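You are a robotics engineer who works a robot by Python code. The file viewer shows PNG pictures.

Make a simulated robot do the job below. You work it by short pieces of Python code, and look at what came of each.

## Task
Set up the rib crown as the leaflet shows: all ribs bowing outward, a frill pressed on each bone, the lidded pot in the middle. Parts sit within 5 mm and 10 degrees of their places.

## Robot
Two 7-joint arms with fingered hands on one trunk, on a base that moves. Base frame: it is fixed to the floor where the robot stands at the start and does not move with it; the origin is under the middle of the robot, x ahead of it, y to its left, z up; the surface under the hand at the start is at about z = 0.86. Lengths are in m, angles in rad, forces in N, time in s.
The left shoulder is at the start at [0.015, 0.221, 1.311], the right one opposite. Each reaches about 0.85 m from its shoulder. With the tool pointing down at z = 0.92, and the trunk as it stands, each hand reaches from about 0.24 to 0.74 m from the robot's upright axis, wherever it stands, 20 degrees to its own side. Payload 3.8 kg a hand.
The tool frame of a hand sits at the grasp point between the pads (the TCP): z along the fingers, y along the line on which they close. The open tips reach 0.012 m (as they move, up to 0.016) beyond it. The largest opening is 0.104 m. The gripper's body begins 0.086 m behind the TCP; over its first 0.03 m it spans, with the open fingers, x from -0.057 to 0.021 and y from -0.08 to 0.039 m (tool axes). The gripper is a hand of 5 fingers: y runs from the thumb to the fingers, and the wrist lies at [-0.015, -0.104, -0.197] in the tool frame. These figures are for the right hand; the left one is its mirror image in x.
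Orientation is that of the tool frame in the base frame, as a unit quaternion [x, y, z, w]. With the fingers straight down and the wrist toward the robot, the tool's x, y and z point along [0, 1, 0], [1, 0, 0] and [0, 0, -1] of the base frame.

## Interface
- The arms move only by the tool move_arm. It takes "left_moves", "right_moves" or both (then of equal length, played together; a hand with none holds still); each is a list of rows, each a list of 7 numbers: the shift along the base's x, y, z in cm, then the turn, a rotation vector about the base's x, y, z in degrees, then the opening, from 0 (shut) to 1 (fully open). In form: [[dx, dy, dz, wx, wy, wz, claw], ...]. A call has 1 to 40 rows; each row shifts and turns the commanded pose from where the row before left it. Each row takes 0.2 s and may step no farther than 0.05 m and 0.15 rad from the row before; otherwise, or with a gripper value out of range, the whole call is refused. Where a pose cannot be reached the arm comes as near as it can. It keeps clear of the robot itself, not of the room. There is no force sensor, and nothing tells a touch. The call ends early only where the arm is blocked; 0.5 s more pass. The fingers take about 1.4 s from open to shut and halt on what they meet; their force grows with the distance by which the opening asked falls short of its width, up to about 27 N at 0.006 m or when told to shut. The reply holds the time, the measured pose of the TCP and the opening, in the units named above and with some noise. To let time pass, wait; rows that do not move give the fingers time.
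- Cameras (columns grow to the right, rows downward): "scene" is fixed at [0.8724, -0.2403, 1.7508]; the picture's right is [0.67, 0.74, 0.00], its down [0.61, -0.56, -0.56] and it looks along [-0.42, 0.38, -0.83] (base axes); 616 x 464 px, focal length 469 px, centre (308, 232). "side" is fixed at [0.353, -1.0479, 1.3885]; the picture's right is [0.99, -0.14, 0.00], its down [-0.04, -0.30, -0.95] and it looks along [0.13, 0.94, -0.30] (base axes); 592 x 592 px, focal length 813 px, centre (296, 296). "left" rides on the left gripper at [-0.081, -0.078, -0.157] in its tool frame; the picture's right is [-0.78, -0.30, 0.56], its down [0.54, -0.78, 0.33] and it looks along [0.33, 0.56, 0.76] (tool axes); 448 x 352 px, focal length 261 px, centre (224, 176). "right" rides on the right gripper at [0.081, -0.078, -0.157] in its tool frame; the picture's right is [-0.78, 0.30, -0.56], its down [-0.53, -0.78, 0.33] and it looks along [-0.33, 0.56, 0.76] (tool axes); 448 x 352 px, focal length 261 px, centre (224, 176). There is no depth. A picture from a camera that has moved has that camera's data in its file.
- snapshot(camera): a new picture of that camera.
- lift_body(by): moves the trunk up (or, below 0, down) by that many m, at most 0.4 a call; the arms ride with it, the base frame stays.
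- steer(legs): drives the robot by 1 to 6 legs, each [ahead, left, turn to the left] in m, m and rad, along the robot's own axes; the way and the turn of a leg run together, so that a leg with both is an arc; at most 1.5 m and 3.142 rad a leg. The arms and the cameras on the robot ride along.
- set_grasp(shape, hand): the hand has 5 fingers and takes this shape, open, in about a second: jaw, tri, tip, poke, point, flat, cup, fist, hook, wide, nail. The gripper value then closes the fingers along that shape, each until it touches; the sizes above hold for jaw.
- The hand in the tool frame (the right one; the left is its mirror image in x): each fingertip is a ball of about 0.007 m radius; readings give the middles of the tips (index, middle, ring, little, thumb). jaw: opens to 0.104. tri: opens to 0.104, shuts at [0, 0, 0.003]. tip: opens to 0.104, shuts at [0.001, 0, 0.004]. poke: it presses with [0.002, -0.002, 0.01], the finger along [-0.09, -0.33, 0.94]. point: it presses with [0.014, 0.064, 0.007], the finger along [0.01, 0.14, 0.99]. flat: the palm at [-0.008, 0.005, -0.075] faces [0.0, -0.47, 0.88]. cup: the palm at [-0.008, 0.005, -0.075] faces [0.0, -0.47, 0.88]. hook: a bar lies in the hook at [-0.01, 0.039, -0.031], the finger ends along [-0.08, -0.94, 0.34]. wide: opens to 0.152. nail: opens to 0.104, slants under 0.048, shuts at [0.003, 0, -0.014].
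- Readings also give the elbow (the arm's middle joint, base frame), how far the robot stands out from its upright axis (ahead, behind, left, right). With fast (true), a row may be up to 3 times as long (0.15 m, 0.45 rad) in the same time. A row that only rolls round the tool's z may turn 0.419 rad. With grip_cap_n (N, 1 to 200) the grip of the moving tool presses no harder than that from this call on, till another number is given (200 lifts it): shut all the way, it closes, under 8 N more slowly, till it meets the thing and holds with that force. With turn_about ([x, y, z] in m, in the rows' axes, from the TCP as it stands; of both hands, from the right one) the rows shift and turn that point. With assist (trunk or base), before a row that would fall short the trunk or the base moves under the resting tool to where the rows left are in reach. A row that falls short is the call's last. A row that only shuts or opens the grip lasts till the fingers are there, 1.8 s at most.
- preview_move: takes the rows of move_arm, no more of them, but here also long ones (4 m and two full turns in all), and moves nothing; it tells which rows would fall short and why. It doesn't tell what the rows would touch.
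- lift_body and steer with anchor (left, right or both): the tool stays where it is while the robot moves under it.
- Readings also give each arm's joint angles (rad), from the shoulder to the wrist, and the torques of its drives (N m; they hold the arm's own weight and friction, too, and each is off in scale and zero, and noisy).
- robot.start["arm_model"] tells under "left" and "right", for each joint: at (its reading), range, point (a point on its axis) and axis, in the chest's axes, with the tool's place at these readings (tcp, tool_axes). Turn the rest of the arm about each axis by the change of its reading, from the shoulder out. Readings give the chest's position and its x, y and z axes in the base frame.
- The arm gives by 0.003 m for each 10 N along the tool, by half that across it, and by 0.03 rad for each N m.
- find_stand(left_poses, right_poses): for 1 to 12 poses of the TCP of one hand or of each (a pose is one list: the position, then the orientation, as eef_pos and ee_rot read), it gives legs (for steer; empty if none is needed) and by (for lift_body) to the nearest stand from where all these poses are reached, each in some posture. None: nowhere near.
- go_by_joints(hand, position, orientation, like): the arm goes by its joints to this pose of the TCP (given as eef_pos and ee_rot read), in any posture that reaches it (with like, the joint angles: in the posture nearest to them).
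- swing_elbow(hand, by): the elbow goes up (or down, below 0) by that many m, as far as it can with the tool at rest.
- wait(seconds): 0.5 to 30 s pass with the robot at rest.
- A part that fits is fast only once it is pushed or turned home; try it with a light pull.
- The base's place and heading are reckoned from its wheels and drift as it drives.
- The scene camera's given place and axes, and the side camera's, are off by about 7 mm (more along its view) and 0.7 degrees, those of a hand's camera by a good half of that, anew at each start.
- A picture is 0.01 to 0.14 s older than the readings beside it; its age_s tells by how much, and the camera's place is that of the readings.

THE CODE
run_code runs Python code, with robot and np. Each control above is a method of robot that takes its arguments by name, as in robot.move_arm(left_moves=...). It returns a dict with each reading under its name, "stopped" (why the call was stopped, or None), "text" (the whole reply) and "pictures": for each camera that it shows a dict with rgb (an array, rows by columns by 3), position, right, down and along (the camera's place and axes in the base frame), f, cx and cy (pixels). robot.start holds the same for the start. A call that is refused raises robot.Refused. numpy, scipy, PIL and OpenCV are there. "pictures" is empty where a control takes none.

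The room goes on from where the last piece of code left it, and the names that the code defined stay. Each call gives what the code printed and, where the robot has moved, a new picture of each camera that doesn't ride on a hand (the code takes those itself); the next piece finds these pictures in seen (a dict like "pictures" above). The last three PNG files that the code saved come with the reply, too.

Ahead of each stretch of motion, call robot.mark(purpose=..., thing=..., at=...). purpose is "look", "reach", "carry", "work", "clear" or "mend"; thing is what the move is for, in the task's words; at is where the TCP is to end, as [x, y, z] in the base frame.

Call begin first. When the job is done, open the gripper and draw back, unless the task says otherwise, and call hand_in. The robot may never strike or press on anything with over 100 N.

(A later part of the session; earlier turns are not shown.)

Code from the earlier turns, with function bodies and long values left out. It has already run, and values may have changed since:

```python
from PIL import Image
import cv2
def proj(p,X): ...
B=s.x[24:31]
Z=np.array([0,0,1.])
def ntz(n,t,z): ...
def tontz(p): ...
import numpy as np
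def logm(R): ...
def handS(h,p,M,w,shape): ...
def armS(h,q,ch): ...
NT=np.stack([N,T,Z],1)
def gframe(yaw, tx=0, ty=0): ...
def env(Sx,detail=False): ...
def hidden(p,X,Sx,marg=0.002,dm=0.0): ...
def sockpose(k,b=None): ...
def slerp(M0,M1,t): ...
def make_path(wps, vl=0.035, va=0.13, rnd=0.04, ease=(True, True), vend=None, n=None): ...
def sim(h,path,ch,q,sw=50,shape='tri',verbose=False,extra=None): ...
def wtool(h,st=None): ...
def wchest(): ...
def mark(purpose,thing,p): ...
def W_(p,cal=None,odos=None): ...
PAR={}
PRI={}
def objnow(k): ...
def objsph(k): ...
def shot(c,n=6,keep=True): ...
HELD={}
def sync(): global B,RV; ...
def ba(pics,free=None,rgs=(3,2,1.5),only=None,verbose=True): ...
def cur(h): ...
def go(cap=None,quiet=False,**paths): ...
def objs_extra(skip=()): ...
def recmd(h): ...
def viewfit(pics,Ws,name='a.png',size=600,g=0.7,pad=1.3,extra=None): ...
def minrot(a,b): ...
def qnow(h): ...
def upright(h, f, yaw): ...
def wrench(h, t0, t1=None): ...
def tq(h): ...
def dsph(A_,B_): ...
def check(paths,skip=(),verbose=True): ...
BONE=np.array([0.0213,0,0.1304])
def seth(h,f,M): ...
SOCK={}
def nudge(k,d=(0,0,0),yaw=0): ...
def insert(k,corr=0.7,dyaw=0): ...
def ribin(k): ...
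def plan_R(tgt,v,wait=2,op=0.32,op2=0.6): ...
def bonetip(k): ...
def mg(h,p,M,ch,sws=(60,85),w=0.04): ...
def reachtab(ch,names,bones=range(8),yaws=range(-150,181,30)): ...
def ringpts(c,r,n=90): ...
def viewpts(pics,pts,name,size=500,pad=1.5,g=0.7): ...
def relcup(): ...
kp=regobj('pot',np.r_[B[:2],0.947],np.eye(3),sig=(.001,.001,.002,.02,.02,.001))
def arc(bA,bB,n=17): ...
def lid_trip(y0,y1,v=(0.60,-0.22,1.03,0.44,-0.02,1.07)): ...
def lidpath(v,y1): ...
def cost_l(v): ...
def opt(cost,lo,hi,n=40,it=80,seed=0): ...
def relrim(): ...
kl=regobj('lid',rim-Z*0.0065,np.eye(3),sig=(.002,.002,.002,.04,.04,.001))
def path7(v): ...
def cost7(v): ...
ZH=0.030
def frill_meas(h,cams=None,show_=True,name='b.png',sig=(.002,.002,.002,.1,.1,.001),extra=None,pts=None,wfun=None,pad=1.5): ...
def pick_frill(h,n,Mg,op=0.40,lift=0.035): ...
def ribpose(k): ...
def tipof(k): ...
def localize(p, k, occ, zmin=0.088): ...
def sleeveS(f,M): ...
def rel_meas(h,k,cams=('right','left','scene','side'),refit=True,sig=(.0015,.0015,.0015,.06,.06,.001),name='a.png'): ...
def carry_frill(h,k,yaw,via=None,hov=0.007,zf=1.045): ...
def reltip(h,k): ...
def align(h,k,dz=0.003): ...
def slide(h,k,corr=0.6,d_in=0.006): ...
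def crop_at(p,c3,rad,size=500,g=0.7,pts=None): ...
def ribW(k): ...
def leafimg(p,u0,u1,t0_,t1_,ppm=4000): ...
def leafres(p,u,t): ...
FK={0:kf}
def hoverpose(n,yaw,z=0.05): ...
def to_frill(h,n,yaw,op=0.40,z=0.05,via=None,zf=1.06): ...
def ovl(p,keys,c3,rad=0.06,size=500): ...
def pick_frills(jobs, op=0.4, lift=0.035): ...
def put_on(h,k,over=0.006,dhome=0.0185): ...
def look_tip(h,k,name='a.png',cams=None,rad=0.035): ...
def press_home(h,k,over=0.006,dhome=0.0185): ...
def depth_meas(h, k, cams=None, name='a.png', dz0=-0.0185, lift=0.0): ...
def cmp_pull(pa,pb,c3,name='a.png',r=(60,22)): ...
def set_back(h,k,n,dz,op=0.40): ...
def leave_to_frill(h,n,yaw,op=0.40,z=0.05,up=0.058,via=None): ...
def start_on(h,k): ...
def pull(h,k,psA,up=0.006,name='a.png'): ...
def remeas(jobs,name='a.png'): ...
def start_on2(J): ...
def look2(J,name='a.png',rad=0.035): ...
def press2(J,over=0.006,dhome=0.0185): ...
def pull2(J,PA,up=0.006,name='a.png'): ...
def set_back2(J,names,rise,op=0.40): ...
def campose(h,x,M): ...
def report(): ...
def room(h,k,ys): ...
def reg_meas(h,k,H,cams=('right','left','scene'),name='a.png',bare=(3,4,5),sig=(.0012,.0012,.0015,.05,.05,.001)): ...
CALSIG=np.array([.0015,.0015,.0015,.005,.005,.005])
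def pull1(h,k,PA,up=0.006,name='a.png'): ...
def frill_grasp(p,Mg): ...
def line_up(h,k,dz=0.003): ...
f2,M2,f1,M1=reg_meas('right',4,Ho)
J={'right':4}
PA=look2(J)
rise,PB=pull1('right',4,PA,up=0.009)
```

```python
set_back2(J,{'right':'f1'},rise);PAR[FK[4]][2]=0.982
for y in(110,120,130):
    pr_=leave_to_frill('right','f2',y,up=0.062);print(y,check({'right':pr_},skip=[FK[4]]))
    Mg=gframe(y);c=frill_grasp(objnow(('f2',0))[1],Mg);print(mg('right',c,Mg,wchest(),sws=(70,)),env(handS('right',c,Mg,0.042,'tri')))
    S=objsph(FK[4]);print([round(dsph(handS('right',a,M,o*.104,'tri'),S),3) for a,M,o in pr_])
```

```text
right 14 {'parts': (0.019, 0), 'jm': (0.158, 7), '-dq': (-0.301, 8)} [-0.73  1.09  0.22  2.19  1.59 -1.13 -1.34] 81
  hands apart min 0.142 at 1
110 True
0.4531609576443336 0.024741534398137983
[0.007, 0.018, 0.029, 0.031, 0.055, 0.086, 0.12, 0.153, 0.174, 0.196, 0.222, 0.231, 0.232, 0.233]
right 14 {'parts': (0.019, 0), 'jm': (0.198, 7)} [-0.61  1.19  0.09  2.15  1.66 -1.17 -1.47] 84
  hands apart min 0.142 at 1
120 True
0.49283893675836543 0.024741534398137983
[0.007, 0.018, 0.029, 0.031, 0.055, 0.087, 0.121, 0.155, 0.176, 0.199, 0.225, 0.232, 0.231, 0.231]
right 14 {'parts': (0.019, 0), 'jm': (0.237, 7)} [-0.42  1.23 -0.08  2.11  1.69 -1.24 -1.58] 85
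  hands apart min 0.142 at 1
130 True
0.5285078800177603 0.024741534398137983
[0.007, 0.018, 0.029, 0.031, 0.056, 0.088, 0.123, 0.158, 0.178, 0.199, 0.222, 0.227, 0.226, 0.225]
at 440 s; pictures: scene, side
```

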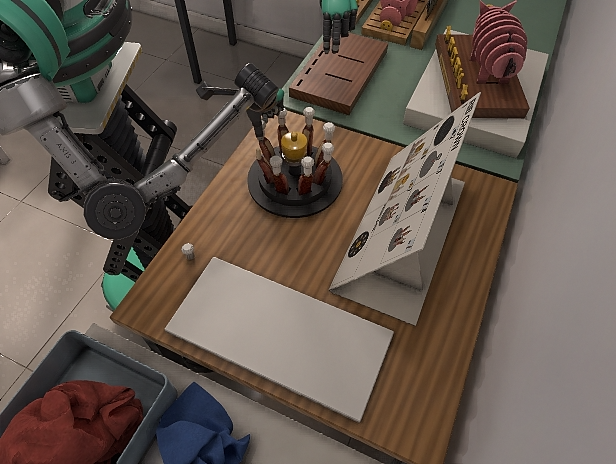

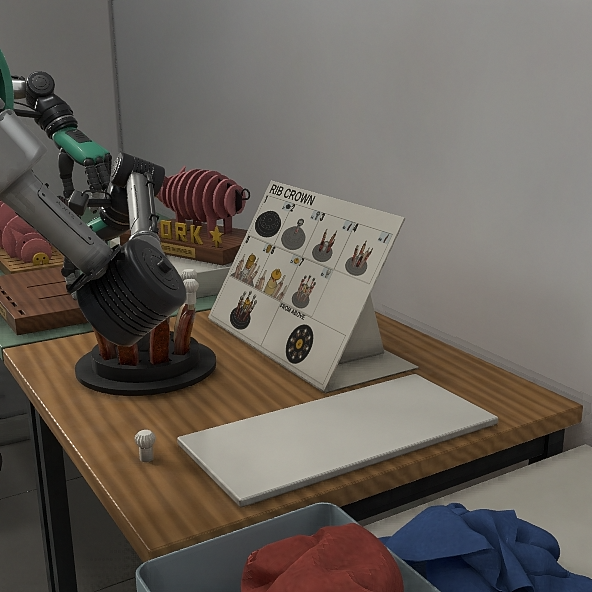

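```python
pr_=leave_to_frill('right','f2',125,up=0.062);assert check({'right':pr_},skip=[FK[4]],verbose=False)
mark('reach','frill',pr_[-1][0]);go(right=pr_)
remeas({'right':'f2'})
b=PAR[('f2',0)].copy();p=shot('right',8,False);ba([p],free=[('f2',0)],only=[('f2',0)]);d=PAR[('f2',0)]-b;print('right cam alone',np.round(d*1000,1));PAR[('f2',0)]=b+d*0.6
Mg=gframe(125);c=frill_grasp(objnow(('f2',0))[1],Mg)
print(check({'right':make_path([cur('right'),(c+Z*0.02,Mg,0.4),(c,Mg,0.4)],vl=0.022,rnd=0.008)},skip=[('f2',0)]))
```

```text
right t 443.1 ntz [ 0.2439 -0.1694  0.9467] w 0.0391 q [-0.52  1.15  0.04  2.13  1.64 -1.26 -1.51] sw 81 chest z 1.3459
   err mm [-0.6  0.6  2. ] deg [-0.14  0.22 -0.29]
right 443.1 57 med 0.51 | scene 443.1 15 med 0.20 | side 443.1 55 med 0.20 | 
('f2', 0) [-0.5 -0.6  0. ] [0.1 0.2]
right 443.1 59 med 0.27 | 
right cam alone [-0.5 -0.8]
right 5 {'table': (0.025, 4), 'jm': (0.405, 0)} [-0.41  1.07 -0.14  2.    1.56 -1.23 -1.6 ] 79
  hands apart min 0.448 at 0
True
at 443 s; pictures: scene, side, a.png
```

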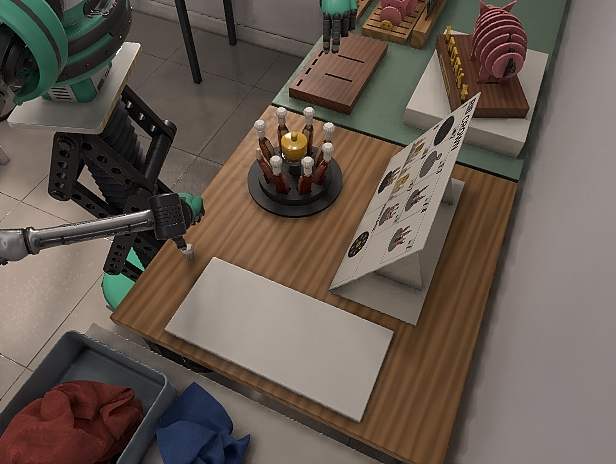

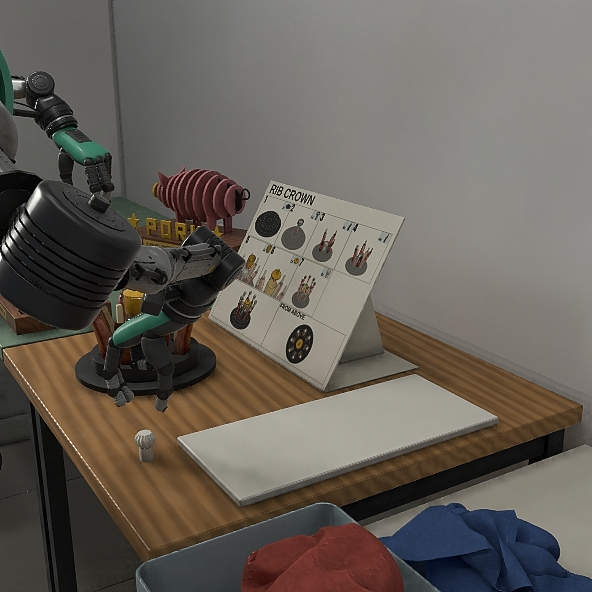

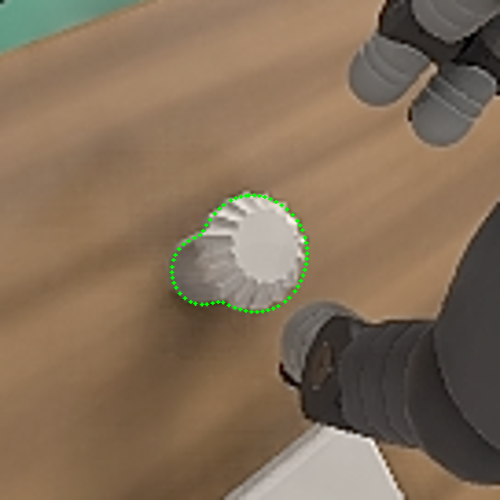

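```python
def frill_grasp(p,Mg): return p+Z*ZH-Mg[:,2]*0.0047-Mg[:,1]*0.0012
pick_frills({'right':('f2',Mg)})
_=frill_meas('right',name='b.png',sig=(.002,.002,.002,.15,.15,.001))
recmd('right');room('right',5,(90,100,110,120));pr_=carry_frill('right',5,105,hov=0.008);print(check({'right':pr_},skip=[SOCK[5]]))
```

```text
right head in tool [0.1 2.  2.7]
0.0196 [[0.0085, 0.0154, 0.0041], [-0.0078, 0.0183, 0.0027], [-0.0248, -0.0065, -0.0616], [-0.0361, -0.007, -0.066], [-0.0003, -0.016, 0.0013]]
0.0199 [[0.0085, 0.0154, 0.0041], [-0.0083, 0.0181, 0.004], [-0.0261, -0.0054, -0.0652], [-0.0374, -0.0056, -0.07], [0.0002, -0.017, 0.0027]]
in right origin [ 1.3  1.5 30.1] axis [ 0.006 -0.004 -1.   ] [('right', 49, 0.77), ('scene', 0, 0), ('side', 63, 0.2)] [0.3 0.5 0.3] [1.1 0.8 0.1] [0.47, 0.47, 0.46, 0.46, 0.46]
90 mg 0.41 parts 0.01 arm 0.165
100 mg 0.48 parts 0.01 arm 0.159
110 mg 0.53 parts 0.009 arm 0.154
120 mg 0.45 parts 0.006 arm 0.15
right 12 {'parts': (0.03, 11), 'jm': (0.226, 4), '-dq': (-0.379, 4)} [ 0.52  0.69 -0.71  2.04  1.26 -1.36 -0.58] 51
  held clear [0.046 0.109 0.143 0.087 0.047 0.039]
  hands apart min 0.200 at 9
True
at 447 s; pictures: scene, side, b.png
```

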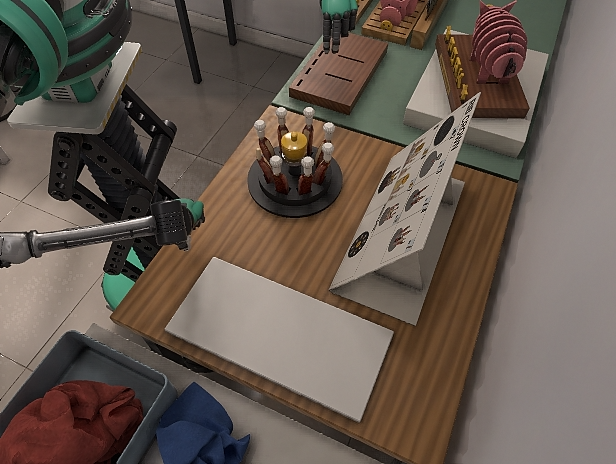

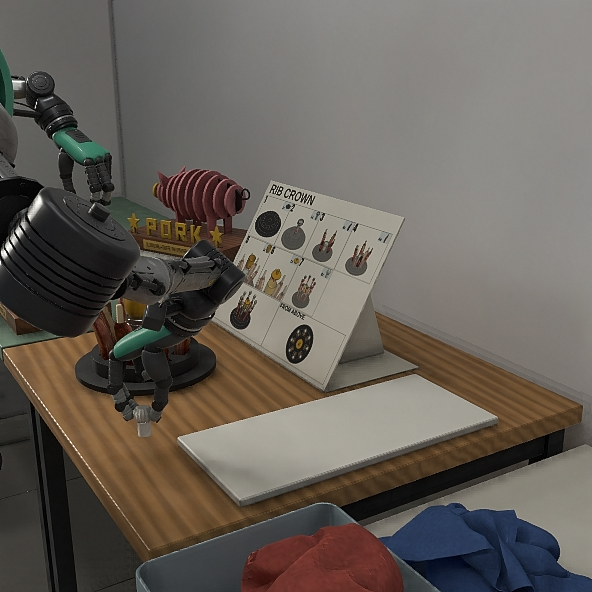

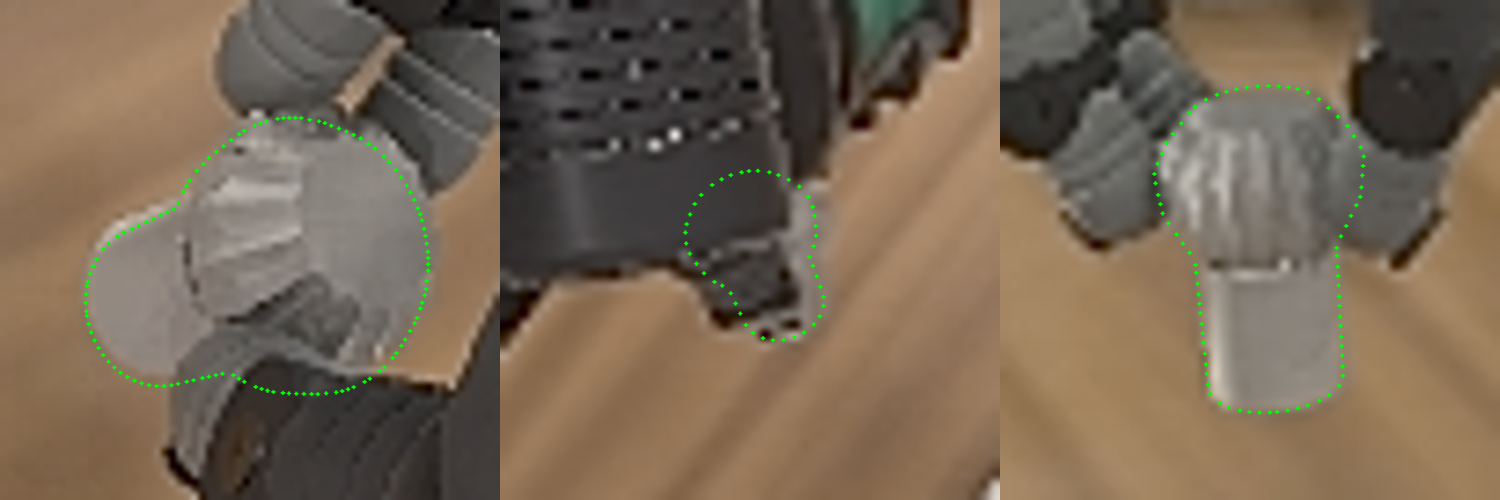

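```python
_=frill_meas('right',cams=('right',),show_=False,sig=(.0015,.0015,.001,.05,.05,.001))
ch=wchest()
for y in(60,70,80,90,100,105,110):
    p,M=upright('right',tipof(5)-Z*0.024,y);o=[]
    for w in(0.021,0.04):
        hs=handS('right',p,M,w,'tri');o.append([round(dsph(hs,objsph(j)),3) for j in(FK[4],FK[6],kl,SOCK[4],SOCK[6])])
    print(y,round(float(mg('right',p,M,ch,sws=(50,))),2),o)
```

```text
in right origin [ 3.   1.8 27.9] axis [-0.029  0.004 -1.   ] [('right', 59, 0.11)] [0.3 0.7 0.9] [0.9 0.8 0.1] [0.5, 0.5, 0.49, 0.49, 0.49]
60 0.25 [[0.023, 0.017, 0.027, 0.035, 0.038], [0.021, 0.017, 0.021, 0.033, 0.038]]
70 0.29 [[0.02, 0.02, 0.027, 0.033, 0.041], [0.017, 0.02, 0.021, 0.029, 0.041]]
80 0.33 [[0.018, 0.022, 0.028, 0.032, 0.042], [0.013, 0.022, 0.022, 0.026, 0.042]]
90 0.39 [[0.017, 0.023, 0.03, 0.031, 0.042], [0.011, 0.023, 0.025, 0.024, 0.042]]
100 0.46 [[0.017, 0.025, 0.03, 0.031, 0.042], [0.011, 0.025, 0.028, 0.023, 0.04]]
105 0.49 [[0.016, 0.026, 0.029, 0.032, 0.04], [0.011, 0.026, 0.029, 0.023, 0.038]]
110 0.53 [[0.014, 0.027, 0.028, 0.031, 0.039], [0.01, 0.026, 0.028, 0.024, 0.035]]
at 447 s; pictures: none, as the robot has not moved
```

```python
HELD['right']=('frill',np.array([1.8,2.3,30.2])/1000,HELD['right'][2]);Ho=HELD['right']
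x,M_,o=cur('right');pr_=carry_frill('right',5,97,hov=0.008);assert check({'right':pr_},skip=[SOCK[5]])
mark('carry','frill',pr_[-1][0]);go(right=pr_)
f2,M2,f1,M1=reg_meas('right',5,Ho)
```

```text
right 12 {'parts': (0.03, 11), 'jm': (0.187, 5), '-dq': (-0.34, 4)} [ 0.47  0.73 -0.7   2.13  1.14 -1.29 -0.43] 51
  held clear [0.045 0.109 0.142 0.087 0.047 0.039]
  hands apart min 0.206 at 10
right t 450.1 ntz [0.2996 0.0663 1.0409] w 0.0205 q [ 0.45  0.72 -0.67  2.13  1.14 -1.31 -0.44] sw 50 chest z 1.3459
   err mm [-0.8  0.3  0.3] deg [ 0.17  0.13 -0.07]
right 450.1 354 med 0.42 | left 450.1 626 med 0.44 | scene 450.1 426 med 0.20 | 
('cal', 'right') [ 2.6  0.6  2.9 -1.4 -4.5  0.9]
('cal', 'left') [-1.8 -0.   0.7  2.1  5.8 -4.2]
hand moved by [ 2.5  1.7 -1.4] prior rel tip [0.8 2.7 7. ]
[('right', 46, 0.16), ('left', 20, 0.24), ('scene', 26, 0.15)] [0.61, 0.61, 0.61, 0.6, 0.6] rel tip [0.9 0.6 6.5] axis [0.017 0.048 0.999] tip [0.3    0.0677 1.0022]
at 450 s; pictures: scene, side, a.png
```

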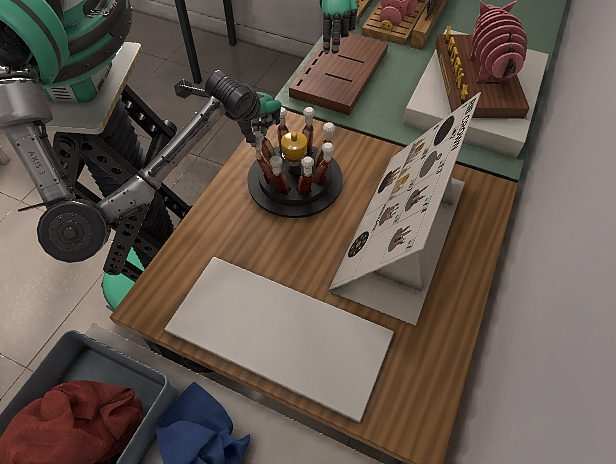

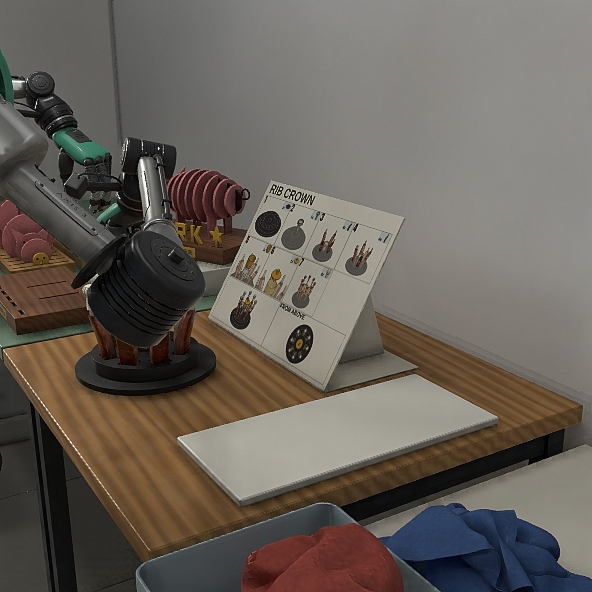

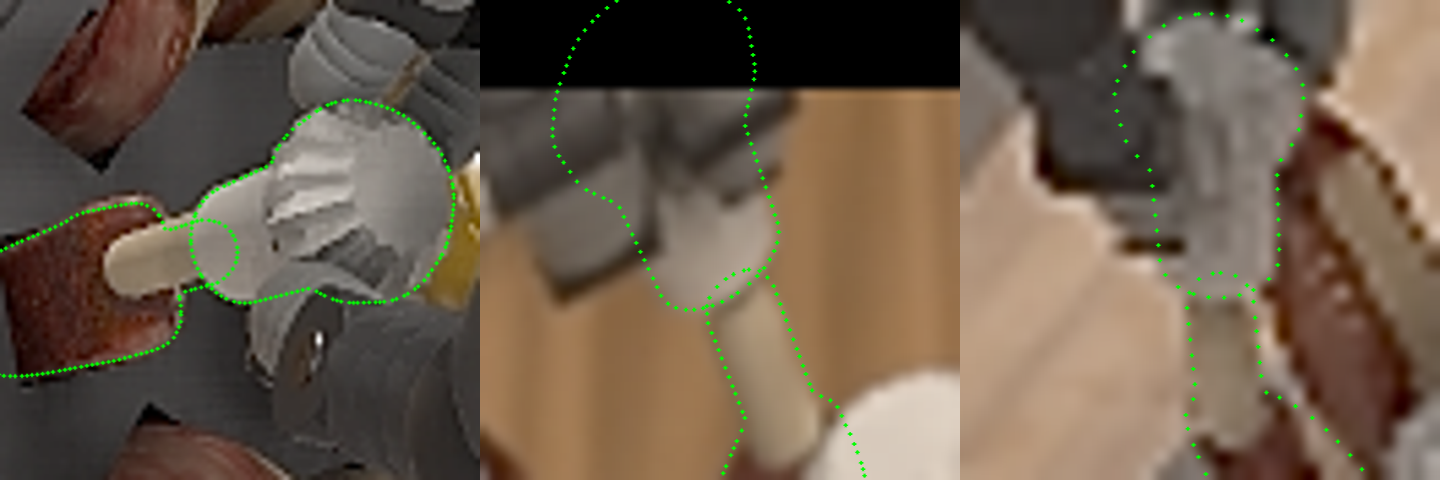

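```python
J={'right':5};seth('right',f2,M2);recmd('right');h='right';k=5
x,M_,o=cur(h);Mt=slerp(M_,minrot(M2[:,2],ribpose(k)[1][:,2])@M_,0.6);e=reltip(h,k)/1000
mark('work','frill',x-Z*(e[2]+0.0185));t0=tq(h)
rows=[]
for a,b in((0.6,0.2),(1,0.45),(1,0.75),(1,1)):
    Mi=slerp(M_,Mt,a);ft=f2-(NT[:,:2]@e[:2])*0.6*a-Z*(e[2]+0.006)*b;rows.append((ft-Mi@HELD[h][1],Mi,o))
go(right=rows,quiet=True);print(reltip(h,k),wrench(h,t0),'lag',np.round((wtool(h)[0]-cur(h)[0])@NT*1000,1));_=look2(J)
```

```text
[ 1.1 -0.7 -5.1] (array([0.6, 5.4, 0.2]), array([-1.18,  0.11,  0.12])) lag [ 0.6 -1.   0.9]
at 451 s; pictures: scene, side, a.png
```

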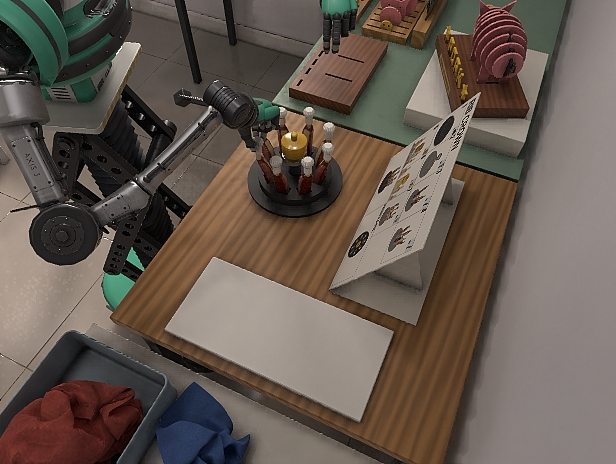

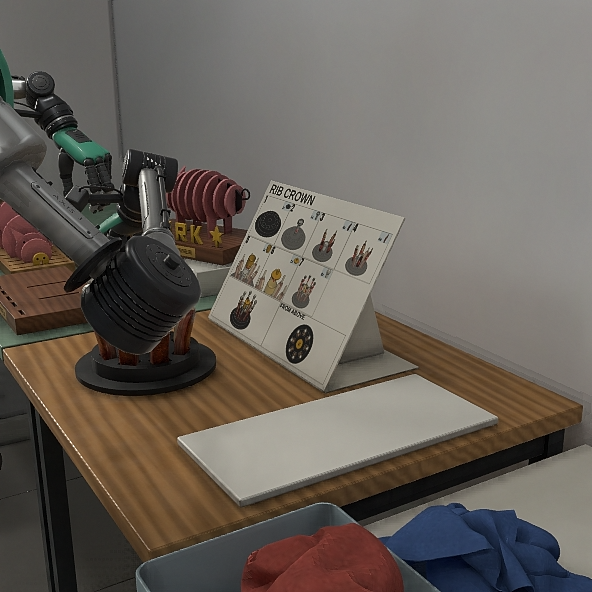

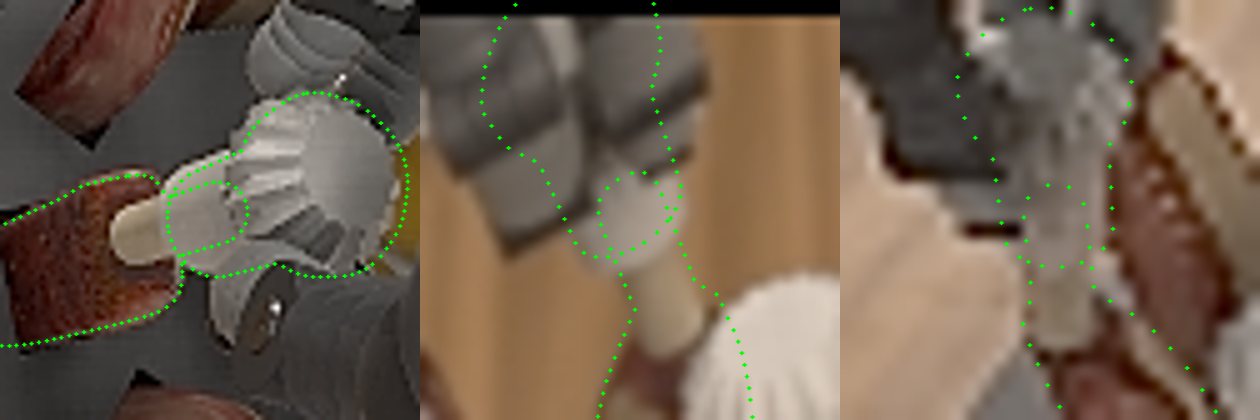

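```python
press2(J,over=0.006);PA=look2(J);f,M,fr,Mr,_=depth_meas('right',5,name='b.png',cams=('right','scene','left'))
```

```text
right pressed [ -0.2   1.  -21.9] (array([-3.7, -9.8, -6.4]), array([ 2.05, -0.7 , -0.6 ])) cmd-meas z -3.5 0.02
rib rise -2.6 (sig 1.0) frill rel tip [ -0.3  -0.1 -19.1] frill foot z 0.9806 (sig 0.4) axis [-0.01   0.037  0.999] [0.47, 0.45, 0.45, 0.44, 0.44]
at 453 s; pictures: scene, side, a.png, b.png
```

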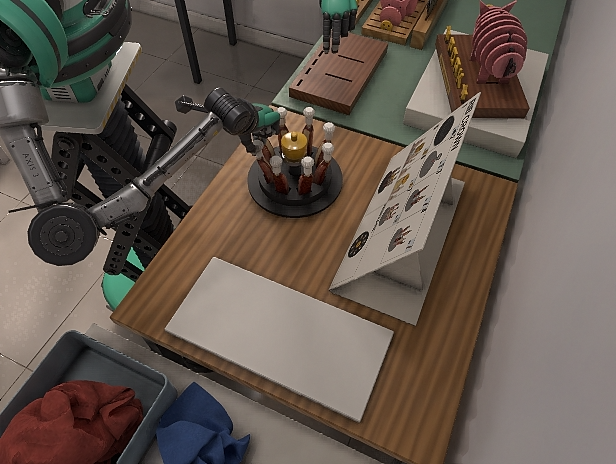

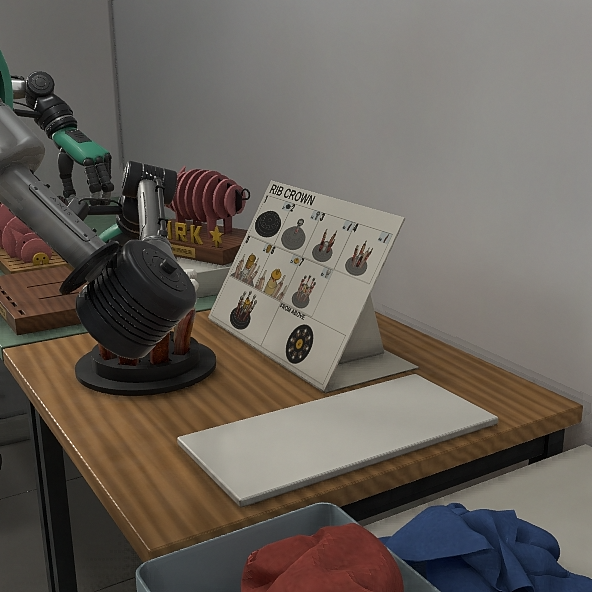

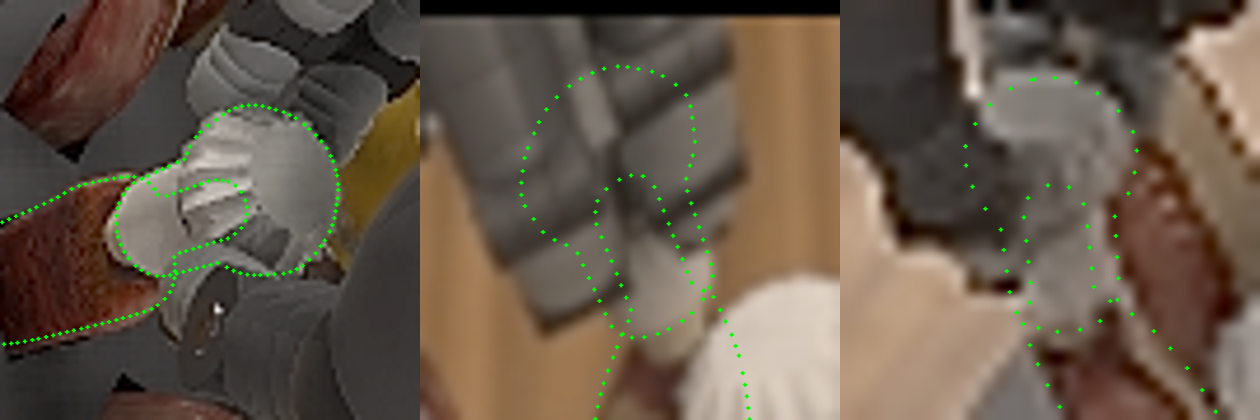

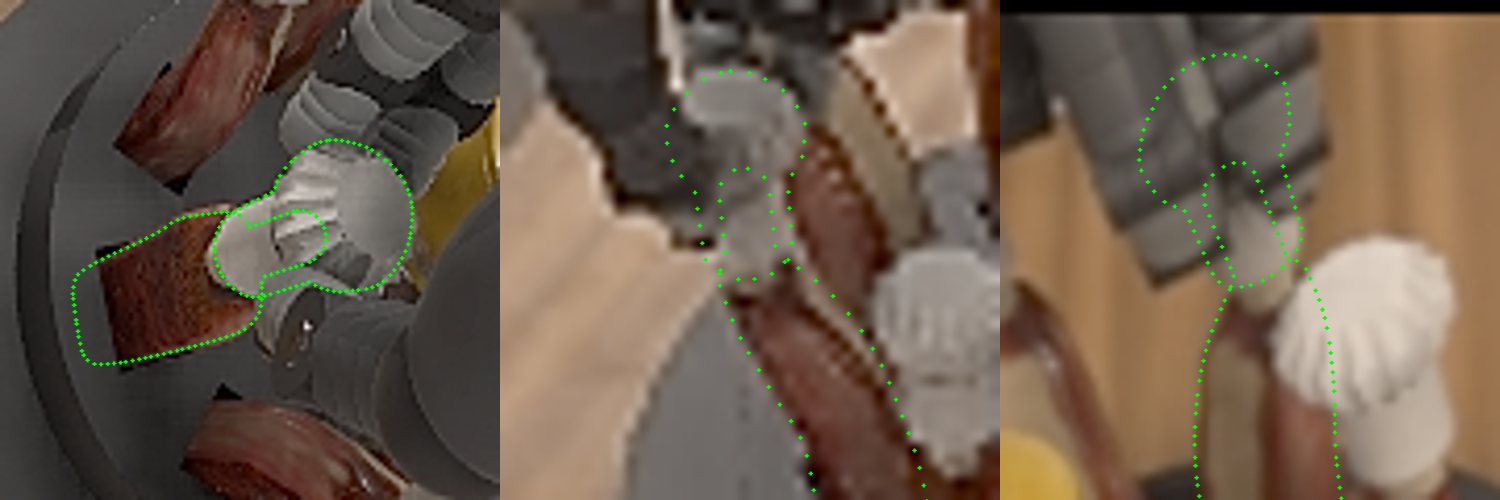

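```python
rise,PB=pull1('right',5,PA,up=0.006)
```

```text
rose 4.1 0.0204
at 454 s; pictures: scene, side, a.png
```

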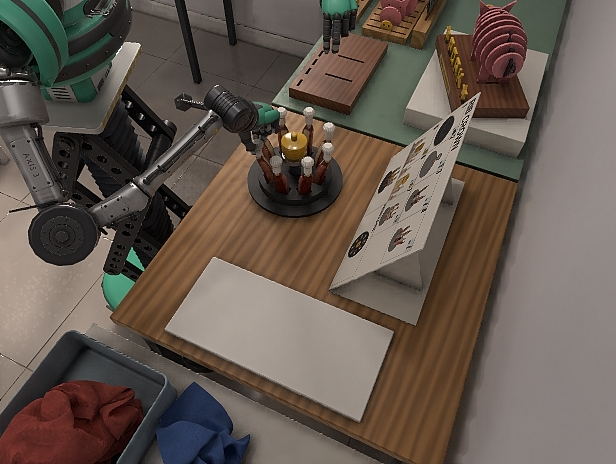

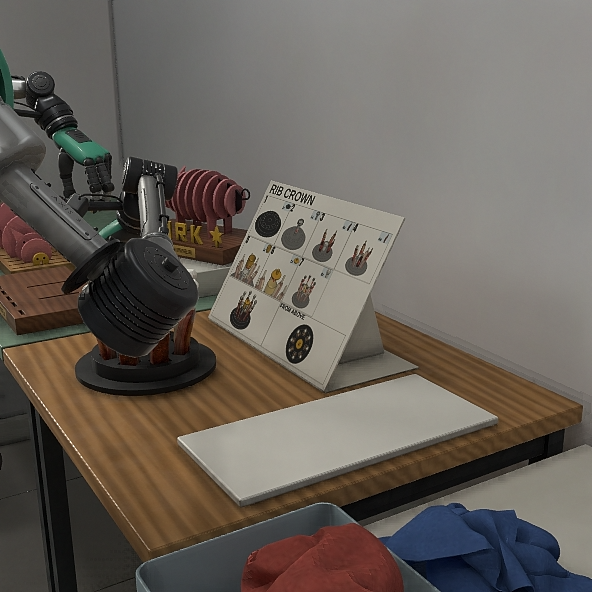

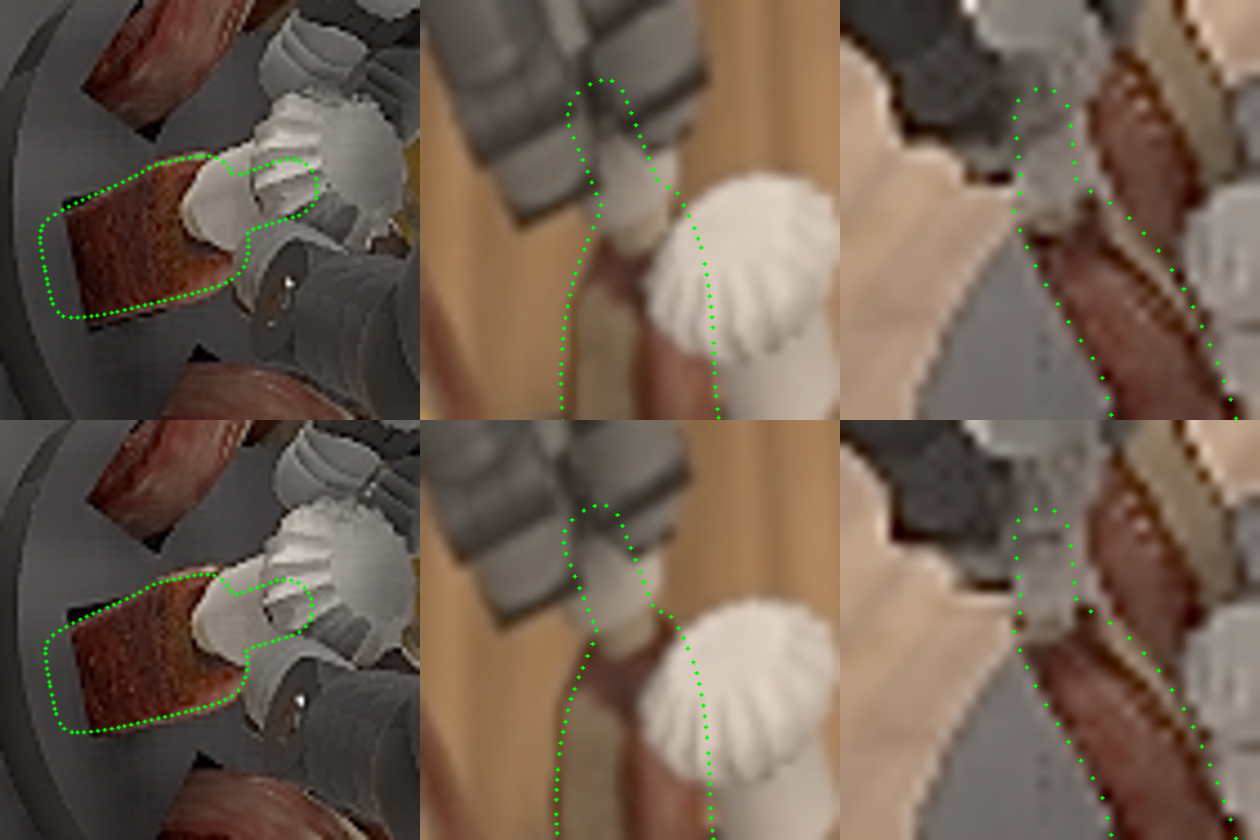

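```python
set_back2(J,{'right':'f2'},rise,op=0.38);PAR[FK[5]][2]=0.982
x,M_,o=cur('right');ch=wchest();sd=W_(shot('side',1,False))
pts=np.vstack([tipof(k)+Z*np.array([[0.02],[-0.02],[-0.06]]) for k in range(8)])
for n_,t_,z_,y in((0.30,-0.12,1.10,100),(0.32,-0.14,1.12,100),(0.34,-0.15,1.14,95),(0.36,-0.18,1.15,90),(0.36,-0.12,1.15,90)):
    pw,Mw=ntz(n_,t_,z_),gframe(y);pr_=make_path([(x,M_,o),(x+Z*0.065,M_,o),(pw,Mw,0.8)],vl=0.04,va=0.125,rnd=0.022)
    qs,w=sim('right',pr_,ch,qnow('right'),None,extra=objs_extra([FK[5]]));S=np.vstack([handS('right',pw,Mw,0.08,'tri'),armS('right',qs[-1],ch)])
    q=campose('right',pw,Mw);print((n_,t_,z_,y),check({'right':pr_},skip=[FK[5]],verbose=False),'jm',w['jm'],'side hidden',int(hidden(sd,pts,S,0.0).sum()),'in right view',int(((proj(q,pts)>0)&(proj(q,pts)<[448,352])).all(1).sum()),np.round(proj(q,B[None]*[1,1,0]+Z*0.97)[0]))
```

```text
Traceback (most recent call last):
  File "code246", line 7, in <module>
    q=campose('right',pw,Mw);print((n_,t_,z_,y),check({'right':pr_},skip=[FK[5]],verbose=False),'jm',w['jm'],'side hidden',int(hidden(sd,pts,S,0.0).sum()),'in right view',int(((proj(q,pts)>0)&(proj(q,pts)<[448,352])).all(1).sum()),np.round(proj(q,B[None]*[1,1,0]+Z*0.97)[0]))
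                                                                                                                                                                                                                                                       ~~~~~~~^~~~~~~~
ValueError: operands could not be broadcast together with shapes (1,7) (3,)
at 457 s; pictures: scene, side
```

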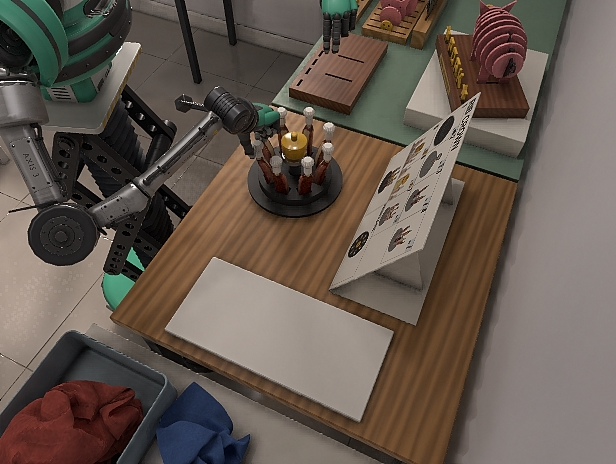

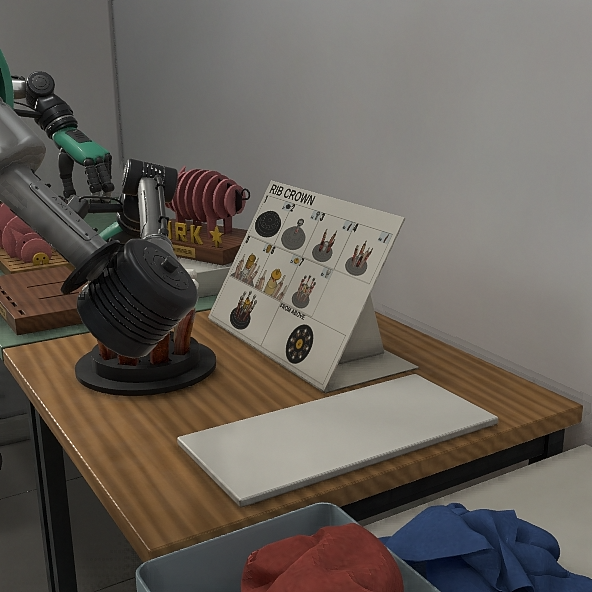

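```python
x,M_,o=cur('right');sc=W_(shot('scene',1,False))
for n_,t_,z_,y in((0.30,-0.12,1.10,100),(0.32,-0.14,1.12,100),(0.34,-0.15,1.14,95),(0.36,-0.18,1.15,90),(0.36,-0.12,1.15,90),(0.40,-0.15,1.14,90)):
    pw,Mw=ntz(n_,t_,z_),gframe(y);pr_=make_path([(x,M_,o),(x+Z*0.065,M_,o),(pw,Mw,0.8)],vl=0.04,va=0.125,rnd=0.022)
    qs,w=sim('right',pr_,ch,qnow('right'),None,extra=objs_extra([FK[5]]));S=np.vstack([handS('right',pw,Mw,0.08,'tri'),armS('right',qs[-1],ch)])
    q=campose('right',pw,Mw);print((n_,t_,z_,y),check({'right':pr_},skip=[FK[5]],verbose=False),'jm',w['jm'],'hidden side/scene',int(hidden(sd,pts,S,0.0).sum()),int(hidden(sc,pts,S,0.0).sum()),'in right view',int(((proj(q,pts)>0)&(proj(q,pts)<[448,352])).all(1).sum()),np.round(proj(q,pts.mean(0)[None])[0]))
```

```text
(0.3, -0.12, 1.1, 100) True jm (0.201, 5) hidden side/scene 7 0 in right view 24 [272. 144.]
(0.32, -0.14, 1.12, 100) True jm (0.238, 5) hidden side/scene 7 0 in right view 24 [260. 134.]
(0.34, -0.15, 1.14, 95) True jm (0.251, 4) hidden side/scene 9 0 in right view 24 [238. 119.]
(0.36, -0.18, 1.15, 90) True jm (0.256, 4) hidden side/scene 11 0 in right view 24 [222.  95.]
(0.36, -0.12, 1.15, 90) True jm (0.276, 4) hidden side/scene 8 3 in right view 24 [211. 116.]
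(0.4, -0.15, 1.14, 90) True jm (0.309, 3) hidden side/scene 7 2 in right view 24 [202.  88.]
at 457 s; pictures: scene, side
```

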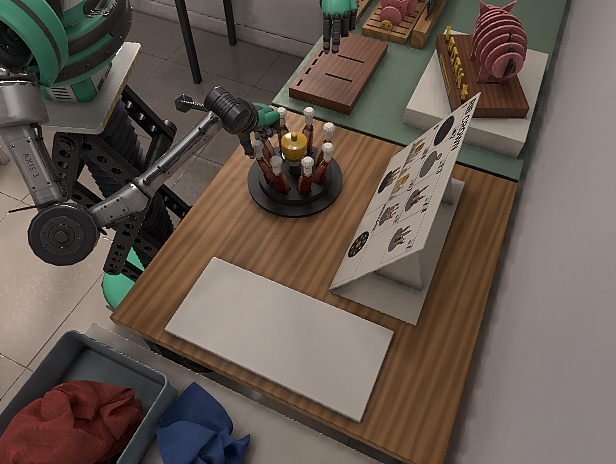

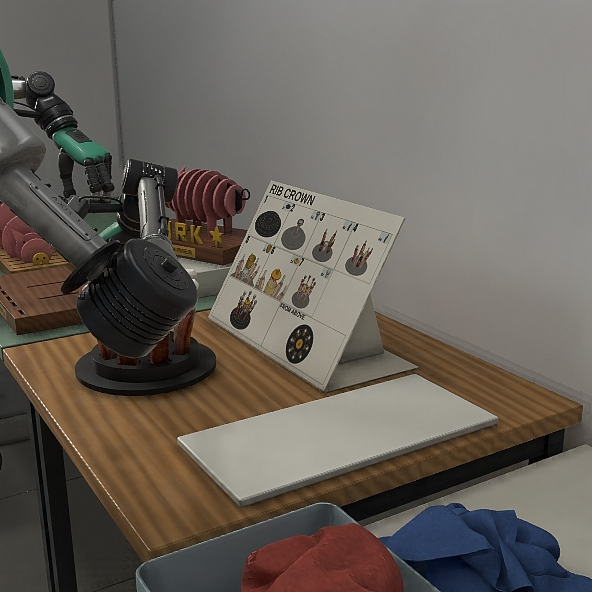

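```python
pw,Mw=ntz(0.36,-0.16,1.13),gframe(88);pr_=make_path([(x,M_,o),(x+Z*0.068,M_,o),(pw,Mw,0.8)],vl=0.04,va=0.125,rnd=0.022)
assert check({'right':pr_},skip=[FK[5]]);S=objsph(FK[5]);print([round(dsph(handS('right',a,M,o_*.104,'tri'),S),3) for a,M,o_ in pr_])
mark('clear','frill',pw);go(right=pr_)
ps=[shot(c,8,False) for c in('scene','side','left','right')]
cc=np.mean([tipof(k) for k in range(8)],0)-Z*0.045
Image.fromarray(np.vstack([np.hstack([crop_at(p,cc,0.135,700,0.8) for p in ps[i:i+2]]) for i in(0,2)])).save('a.png')
```

```text
right 11 {'parts': (0.017, 0), 'jm': (0.261, 5)} [-0.28  1.21  0.4   2.15  1.77 -1.36 -0.76] 70
  hands apart min 0.205 at 1
[0.005, 0.021, 0.046, 0.054, 0.073, 0.098, 0.127, 0.157, 0.179, 0.192, 0.197]
right t 459.4 ntz [ 0.3595 -0.1596  1.1293] w 0.083 q [-0.21  1.16  0.36  2.14  1.73 -1.42 -0.75] sw 66 chest z 1.346
   err mm [-0.5  0.4 -0.7] deg [-0.09  0.14  0.34]
at 459 s; pictures: scene, side, a.png
```

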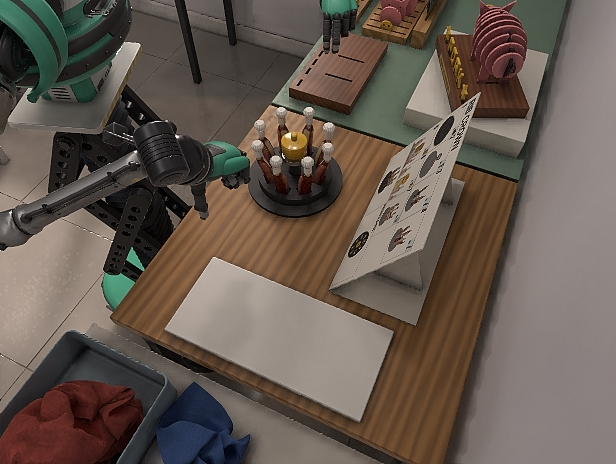

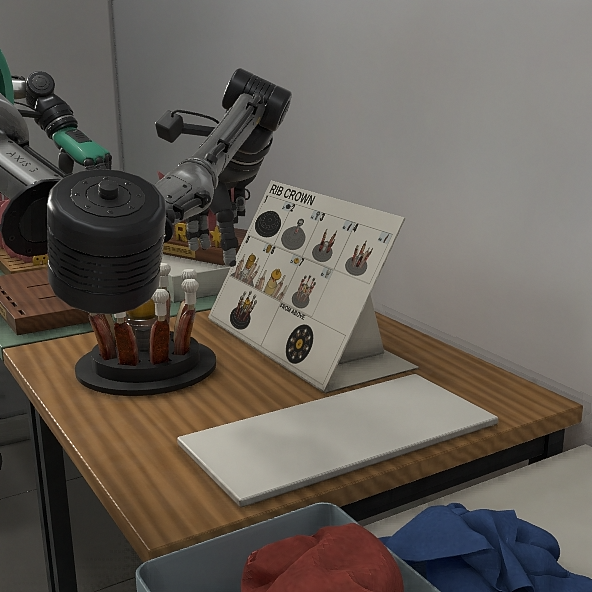

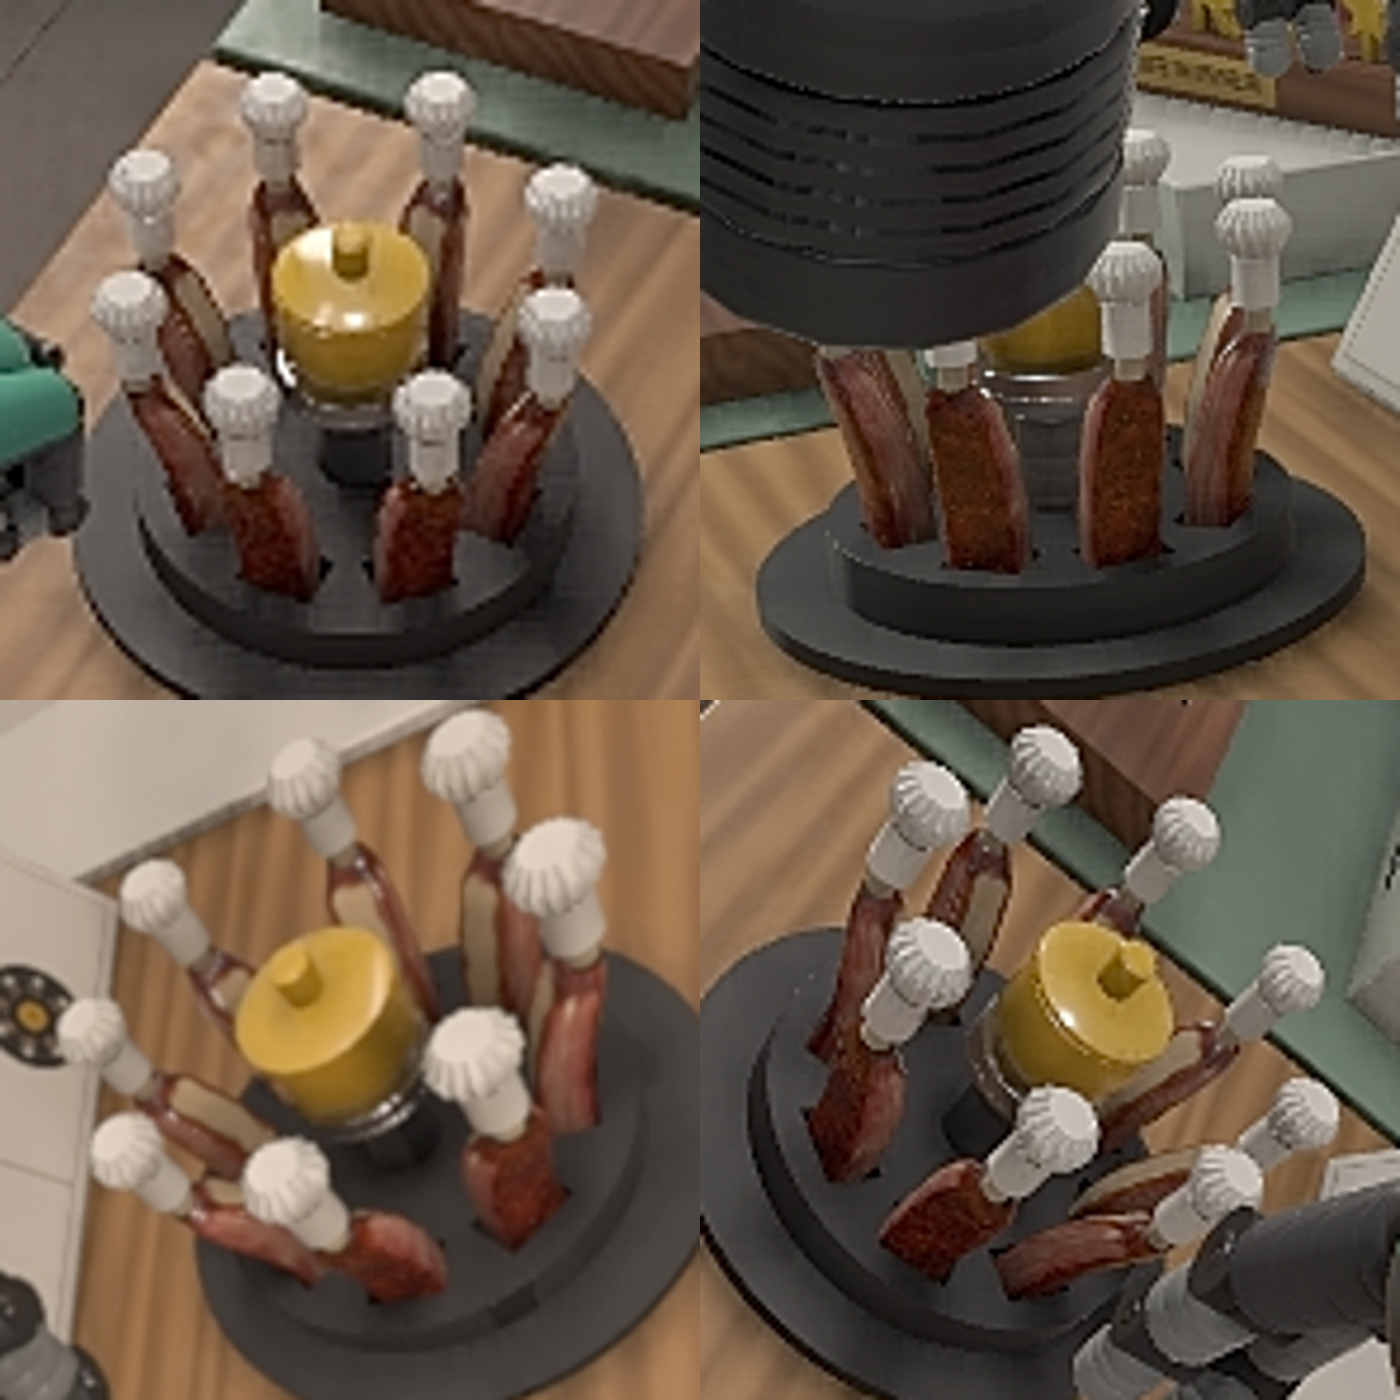

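```python
ck=[('cal','left'),('cal','right')];sv={j:(PAR[j].copy(),PRI[j]) for j in ck}
for j in ck: PRI[j]=(PAR[j].copy(),CALSIG)
for k in range(8): PAR[SOCK[k]]=PRI[SOCK[k]][0].copy();PRI[SOCK[k]]=(PRI[SOCK[k]][0],np.array([.002,.002,.003,.04,.04,.06]))
keys=list(FK.values())+[SOCK[k] for k in range(8)]+[kp,kl,('stand',3)]
obs,sg=ba(ps,free=keys+ck,only=keys+['plate'],rgs=(4,3,2,1.5))
for k in range(8):
    f_,M_=ribpose(k);c,Ms=sockpose(k);f0_,M0_=ribin(k)[:2];_,f,M=objnow(FK[k]);nom=f0_+M0_@BONE
    print(k,'rib foot',np.round(Ms.T@(f_-f0_)*1000,1),'turn',np.round(np.degrees(logm(M0_.T@M_)),1),'| frill vs nominal tip',np.round(Ms.T@(f-nom)*1000,1),'z %.4f tilt %.1f'%(f[2],np.degrees(np.arccos(M[2,2]))))
for nm,j in(('stand',('stand',3)),('pot',kp),('lid',kl)):
    _,f,M=objnow(j);print(nm,np.round((tontz(f)[:2]-B[:2])*1000,1),round(f[2],4),'tilt %.1f'%np.degrees(np.arccos(abs(M[2,2]))))
viewfit(ps,[(lambda V,f,M:f+V@M.T)(*objnow(j)) for j in list(FK.values())+[kl]],'a.png',size=450,pad=1.1)
for j in ck: PAR[j],PRI[j]=sv[j]
sync()
im=ps[1]['rgb'].astype(np.float32)[235:375,215:335];im=cv2.resize(im,None,fx=8,fy=8,interpolation=cv2.INTER_CUBIC);Image.fromarray((np.clip(im/255*1.3,0,1)**0.8*255).astype(np.uint8)).save('b.png')
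```

```text
scene 459.4 621 med 0.15 | side 459.4 527 med 0.20 | left 459.4 844 med 0.27 | right 459.4 687 med 0.15 | 
0 rib foot [ 0.7 -0.9 -4.1] turn [-0.3 -0.8 -5.6] | frill vs nominal tip [ -1.1  -2.6 -19.2] z 0.9830 tilt 0.9
1 rib foot [ 1.2 -0.2 -3.5] turn [ 0.2 -1.3 -8.6] | frill vs nominal tip [ -1.3  -3.  -19.6] z 0.9827 tilt 0.4
2 rib foot [ 1.8  0.9 -1.3] turn [-0.8 -0.9 -2.6] | frill vs nominal tip [  0.4   1.1 -19.7] z 0.9826 tilt 0.8
3 rib foot [ 0.4  0.4 -0.3] turn [-0.9 -1.3 -2.3] | frill vs nominal tip [ -1.6   0.8 -19.5] z 0.9828 tilt 1.6
4 rib foot [ 0.4  0.3 -1.1] turn [ 1.  -0.5  4.6] | frill vs nominal tip [ -0.8   0.8 -19.6] z 0.9826 tilt 0.1
5 rib foot [ 1.4 -0.1 -6.4] turn [-0.8 -1.7  1.9] | frill vs nominal tip [ -0.2   0.3 -19.5] z 0.9827 tilt 0.4
6 rib foot [ 1.9 -1.6 -5.4] turn [-0.1 -2.3  1.8] | frill vs nominal tip [  0.2  -1.5 -19.7] z 0.9826 tilt 0.8
7 rib foot [ 1.2  1.3 -1.7] turn [ 0.4 -0.8  0.8] | frill vs nominal tip [ -0.2   1.6 -19.2] z 0.9831 tilt 0.8
stand [  77.7 -128.1] 0.8742 tilt 0.1
pot [  77.8 -127.3] 0.9491 tilt 0.7
lid [  77.3 -126.6] 0.9885 tilt 1.5
at 459 s; pictures: a.png, b.png
```

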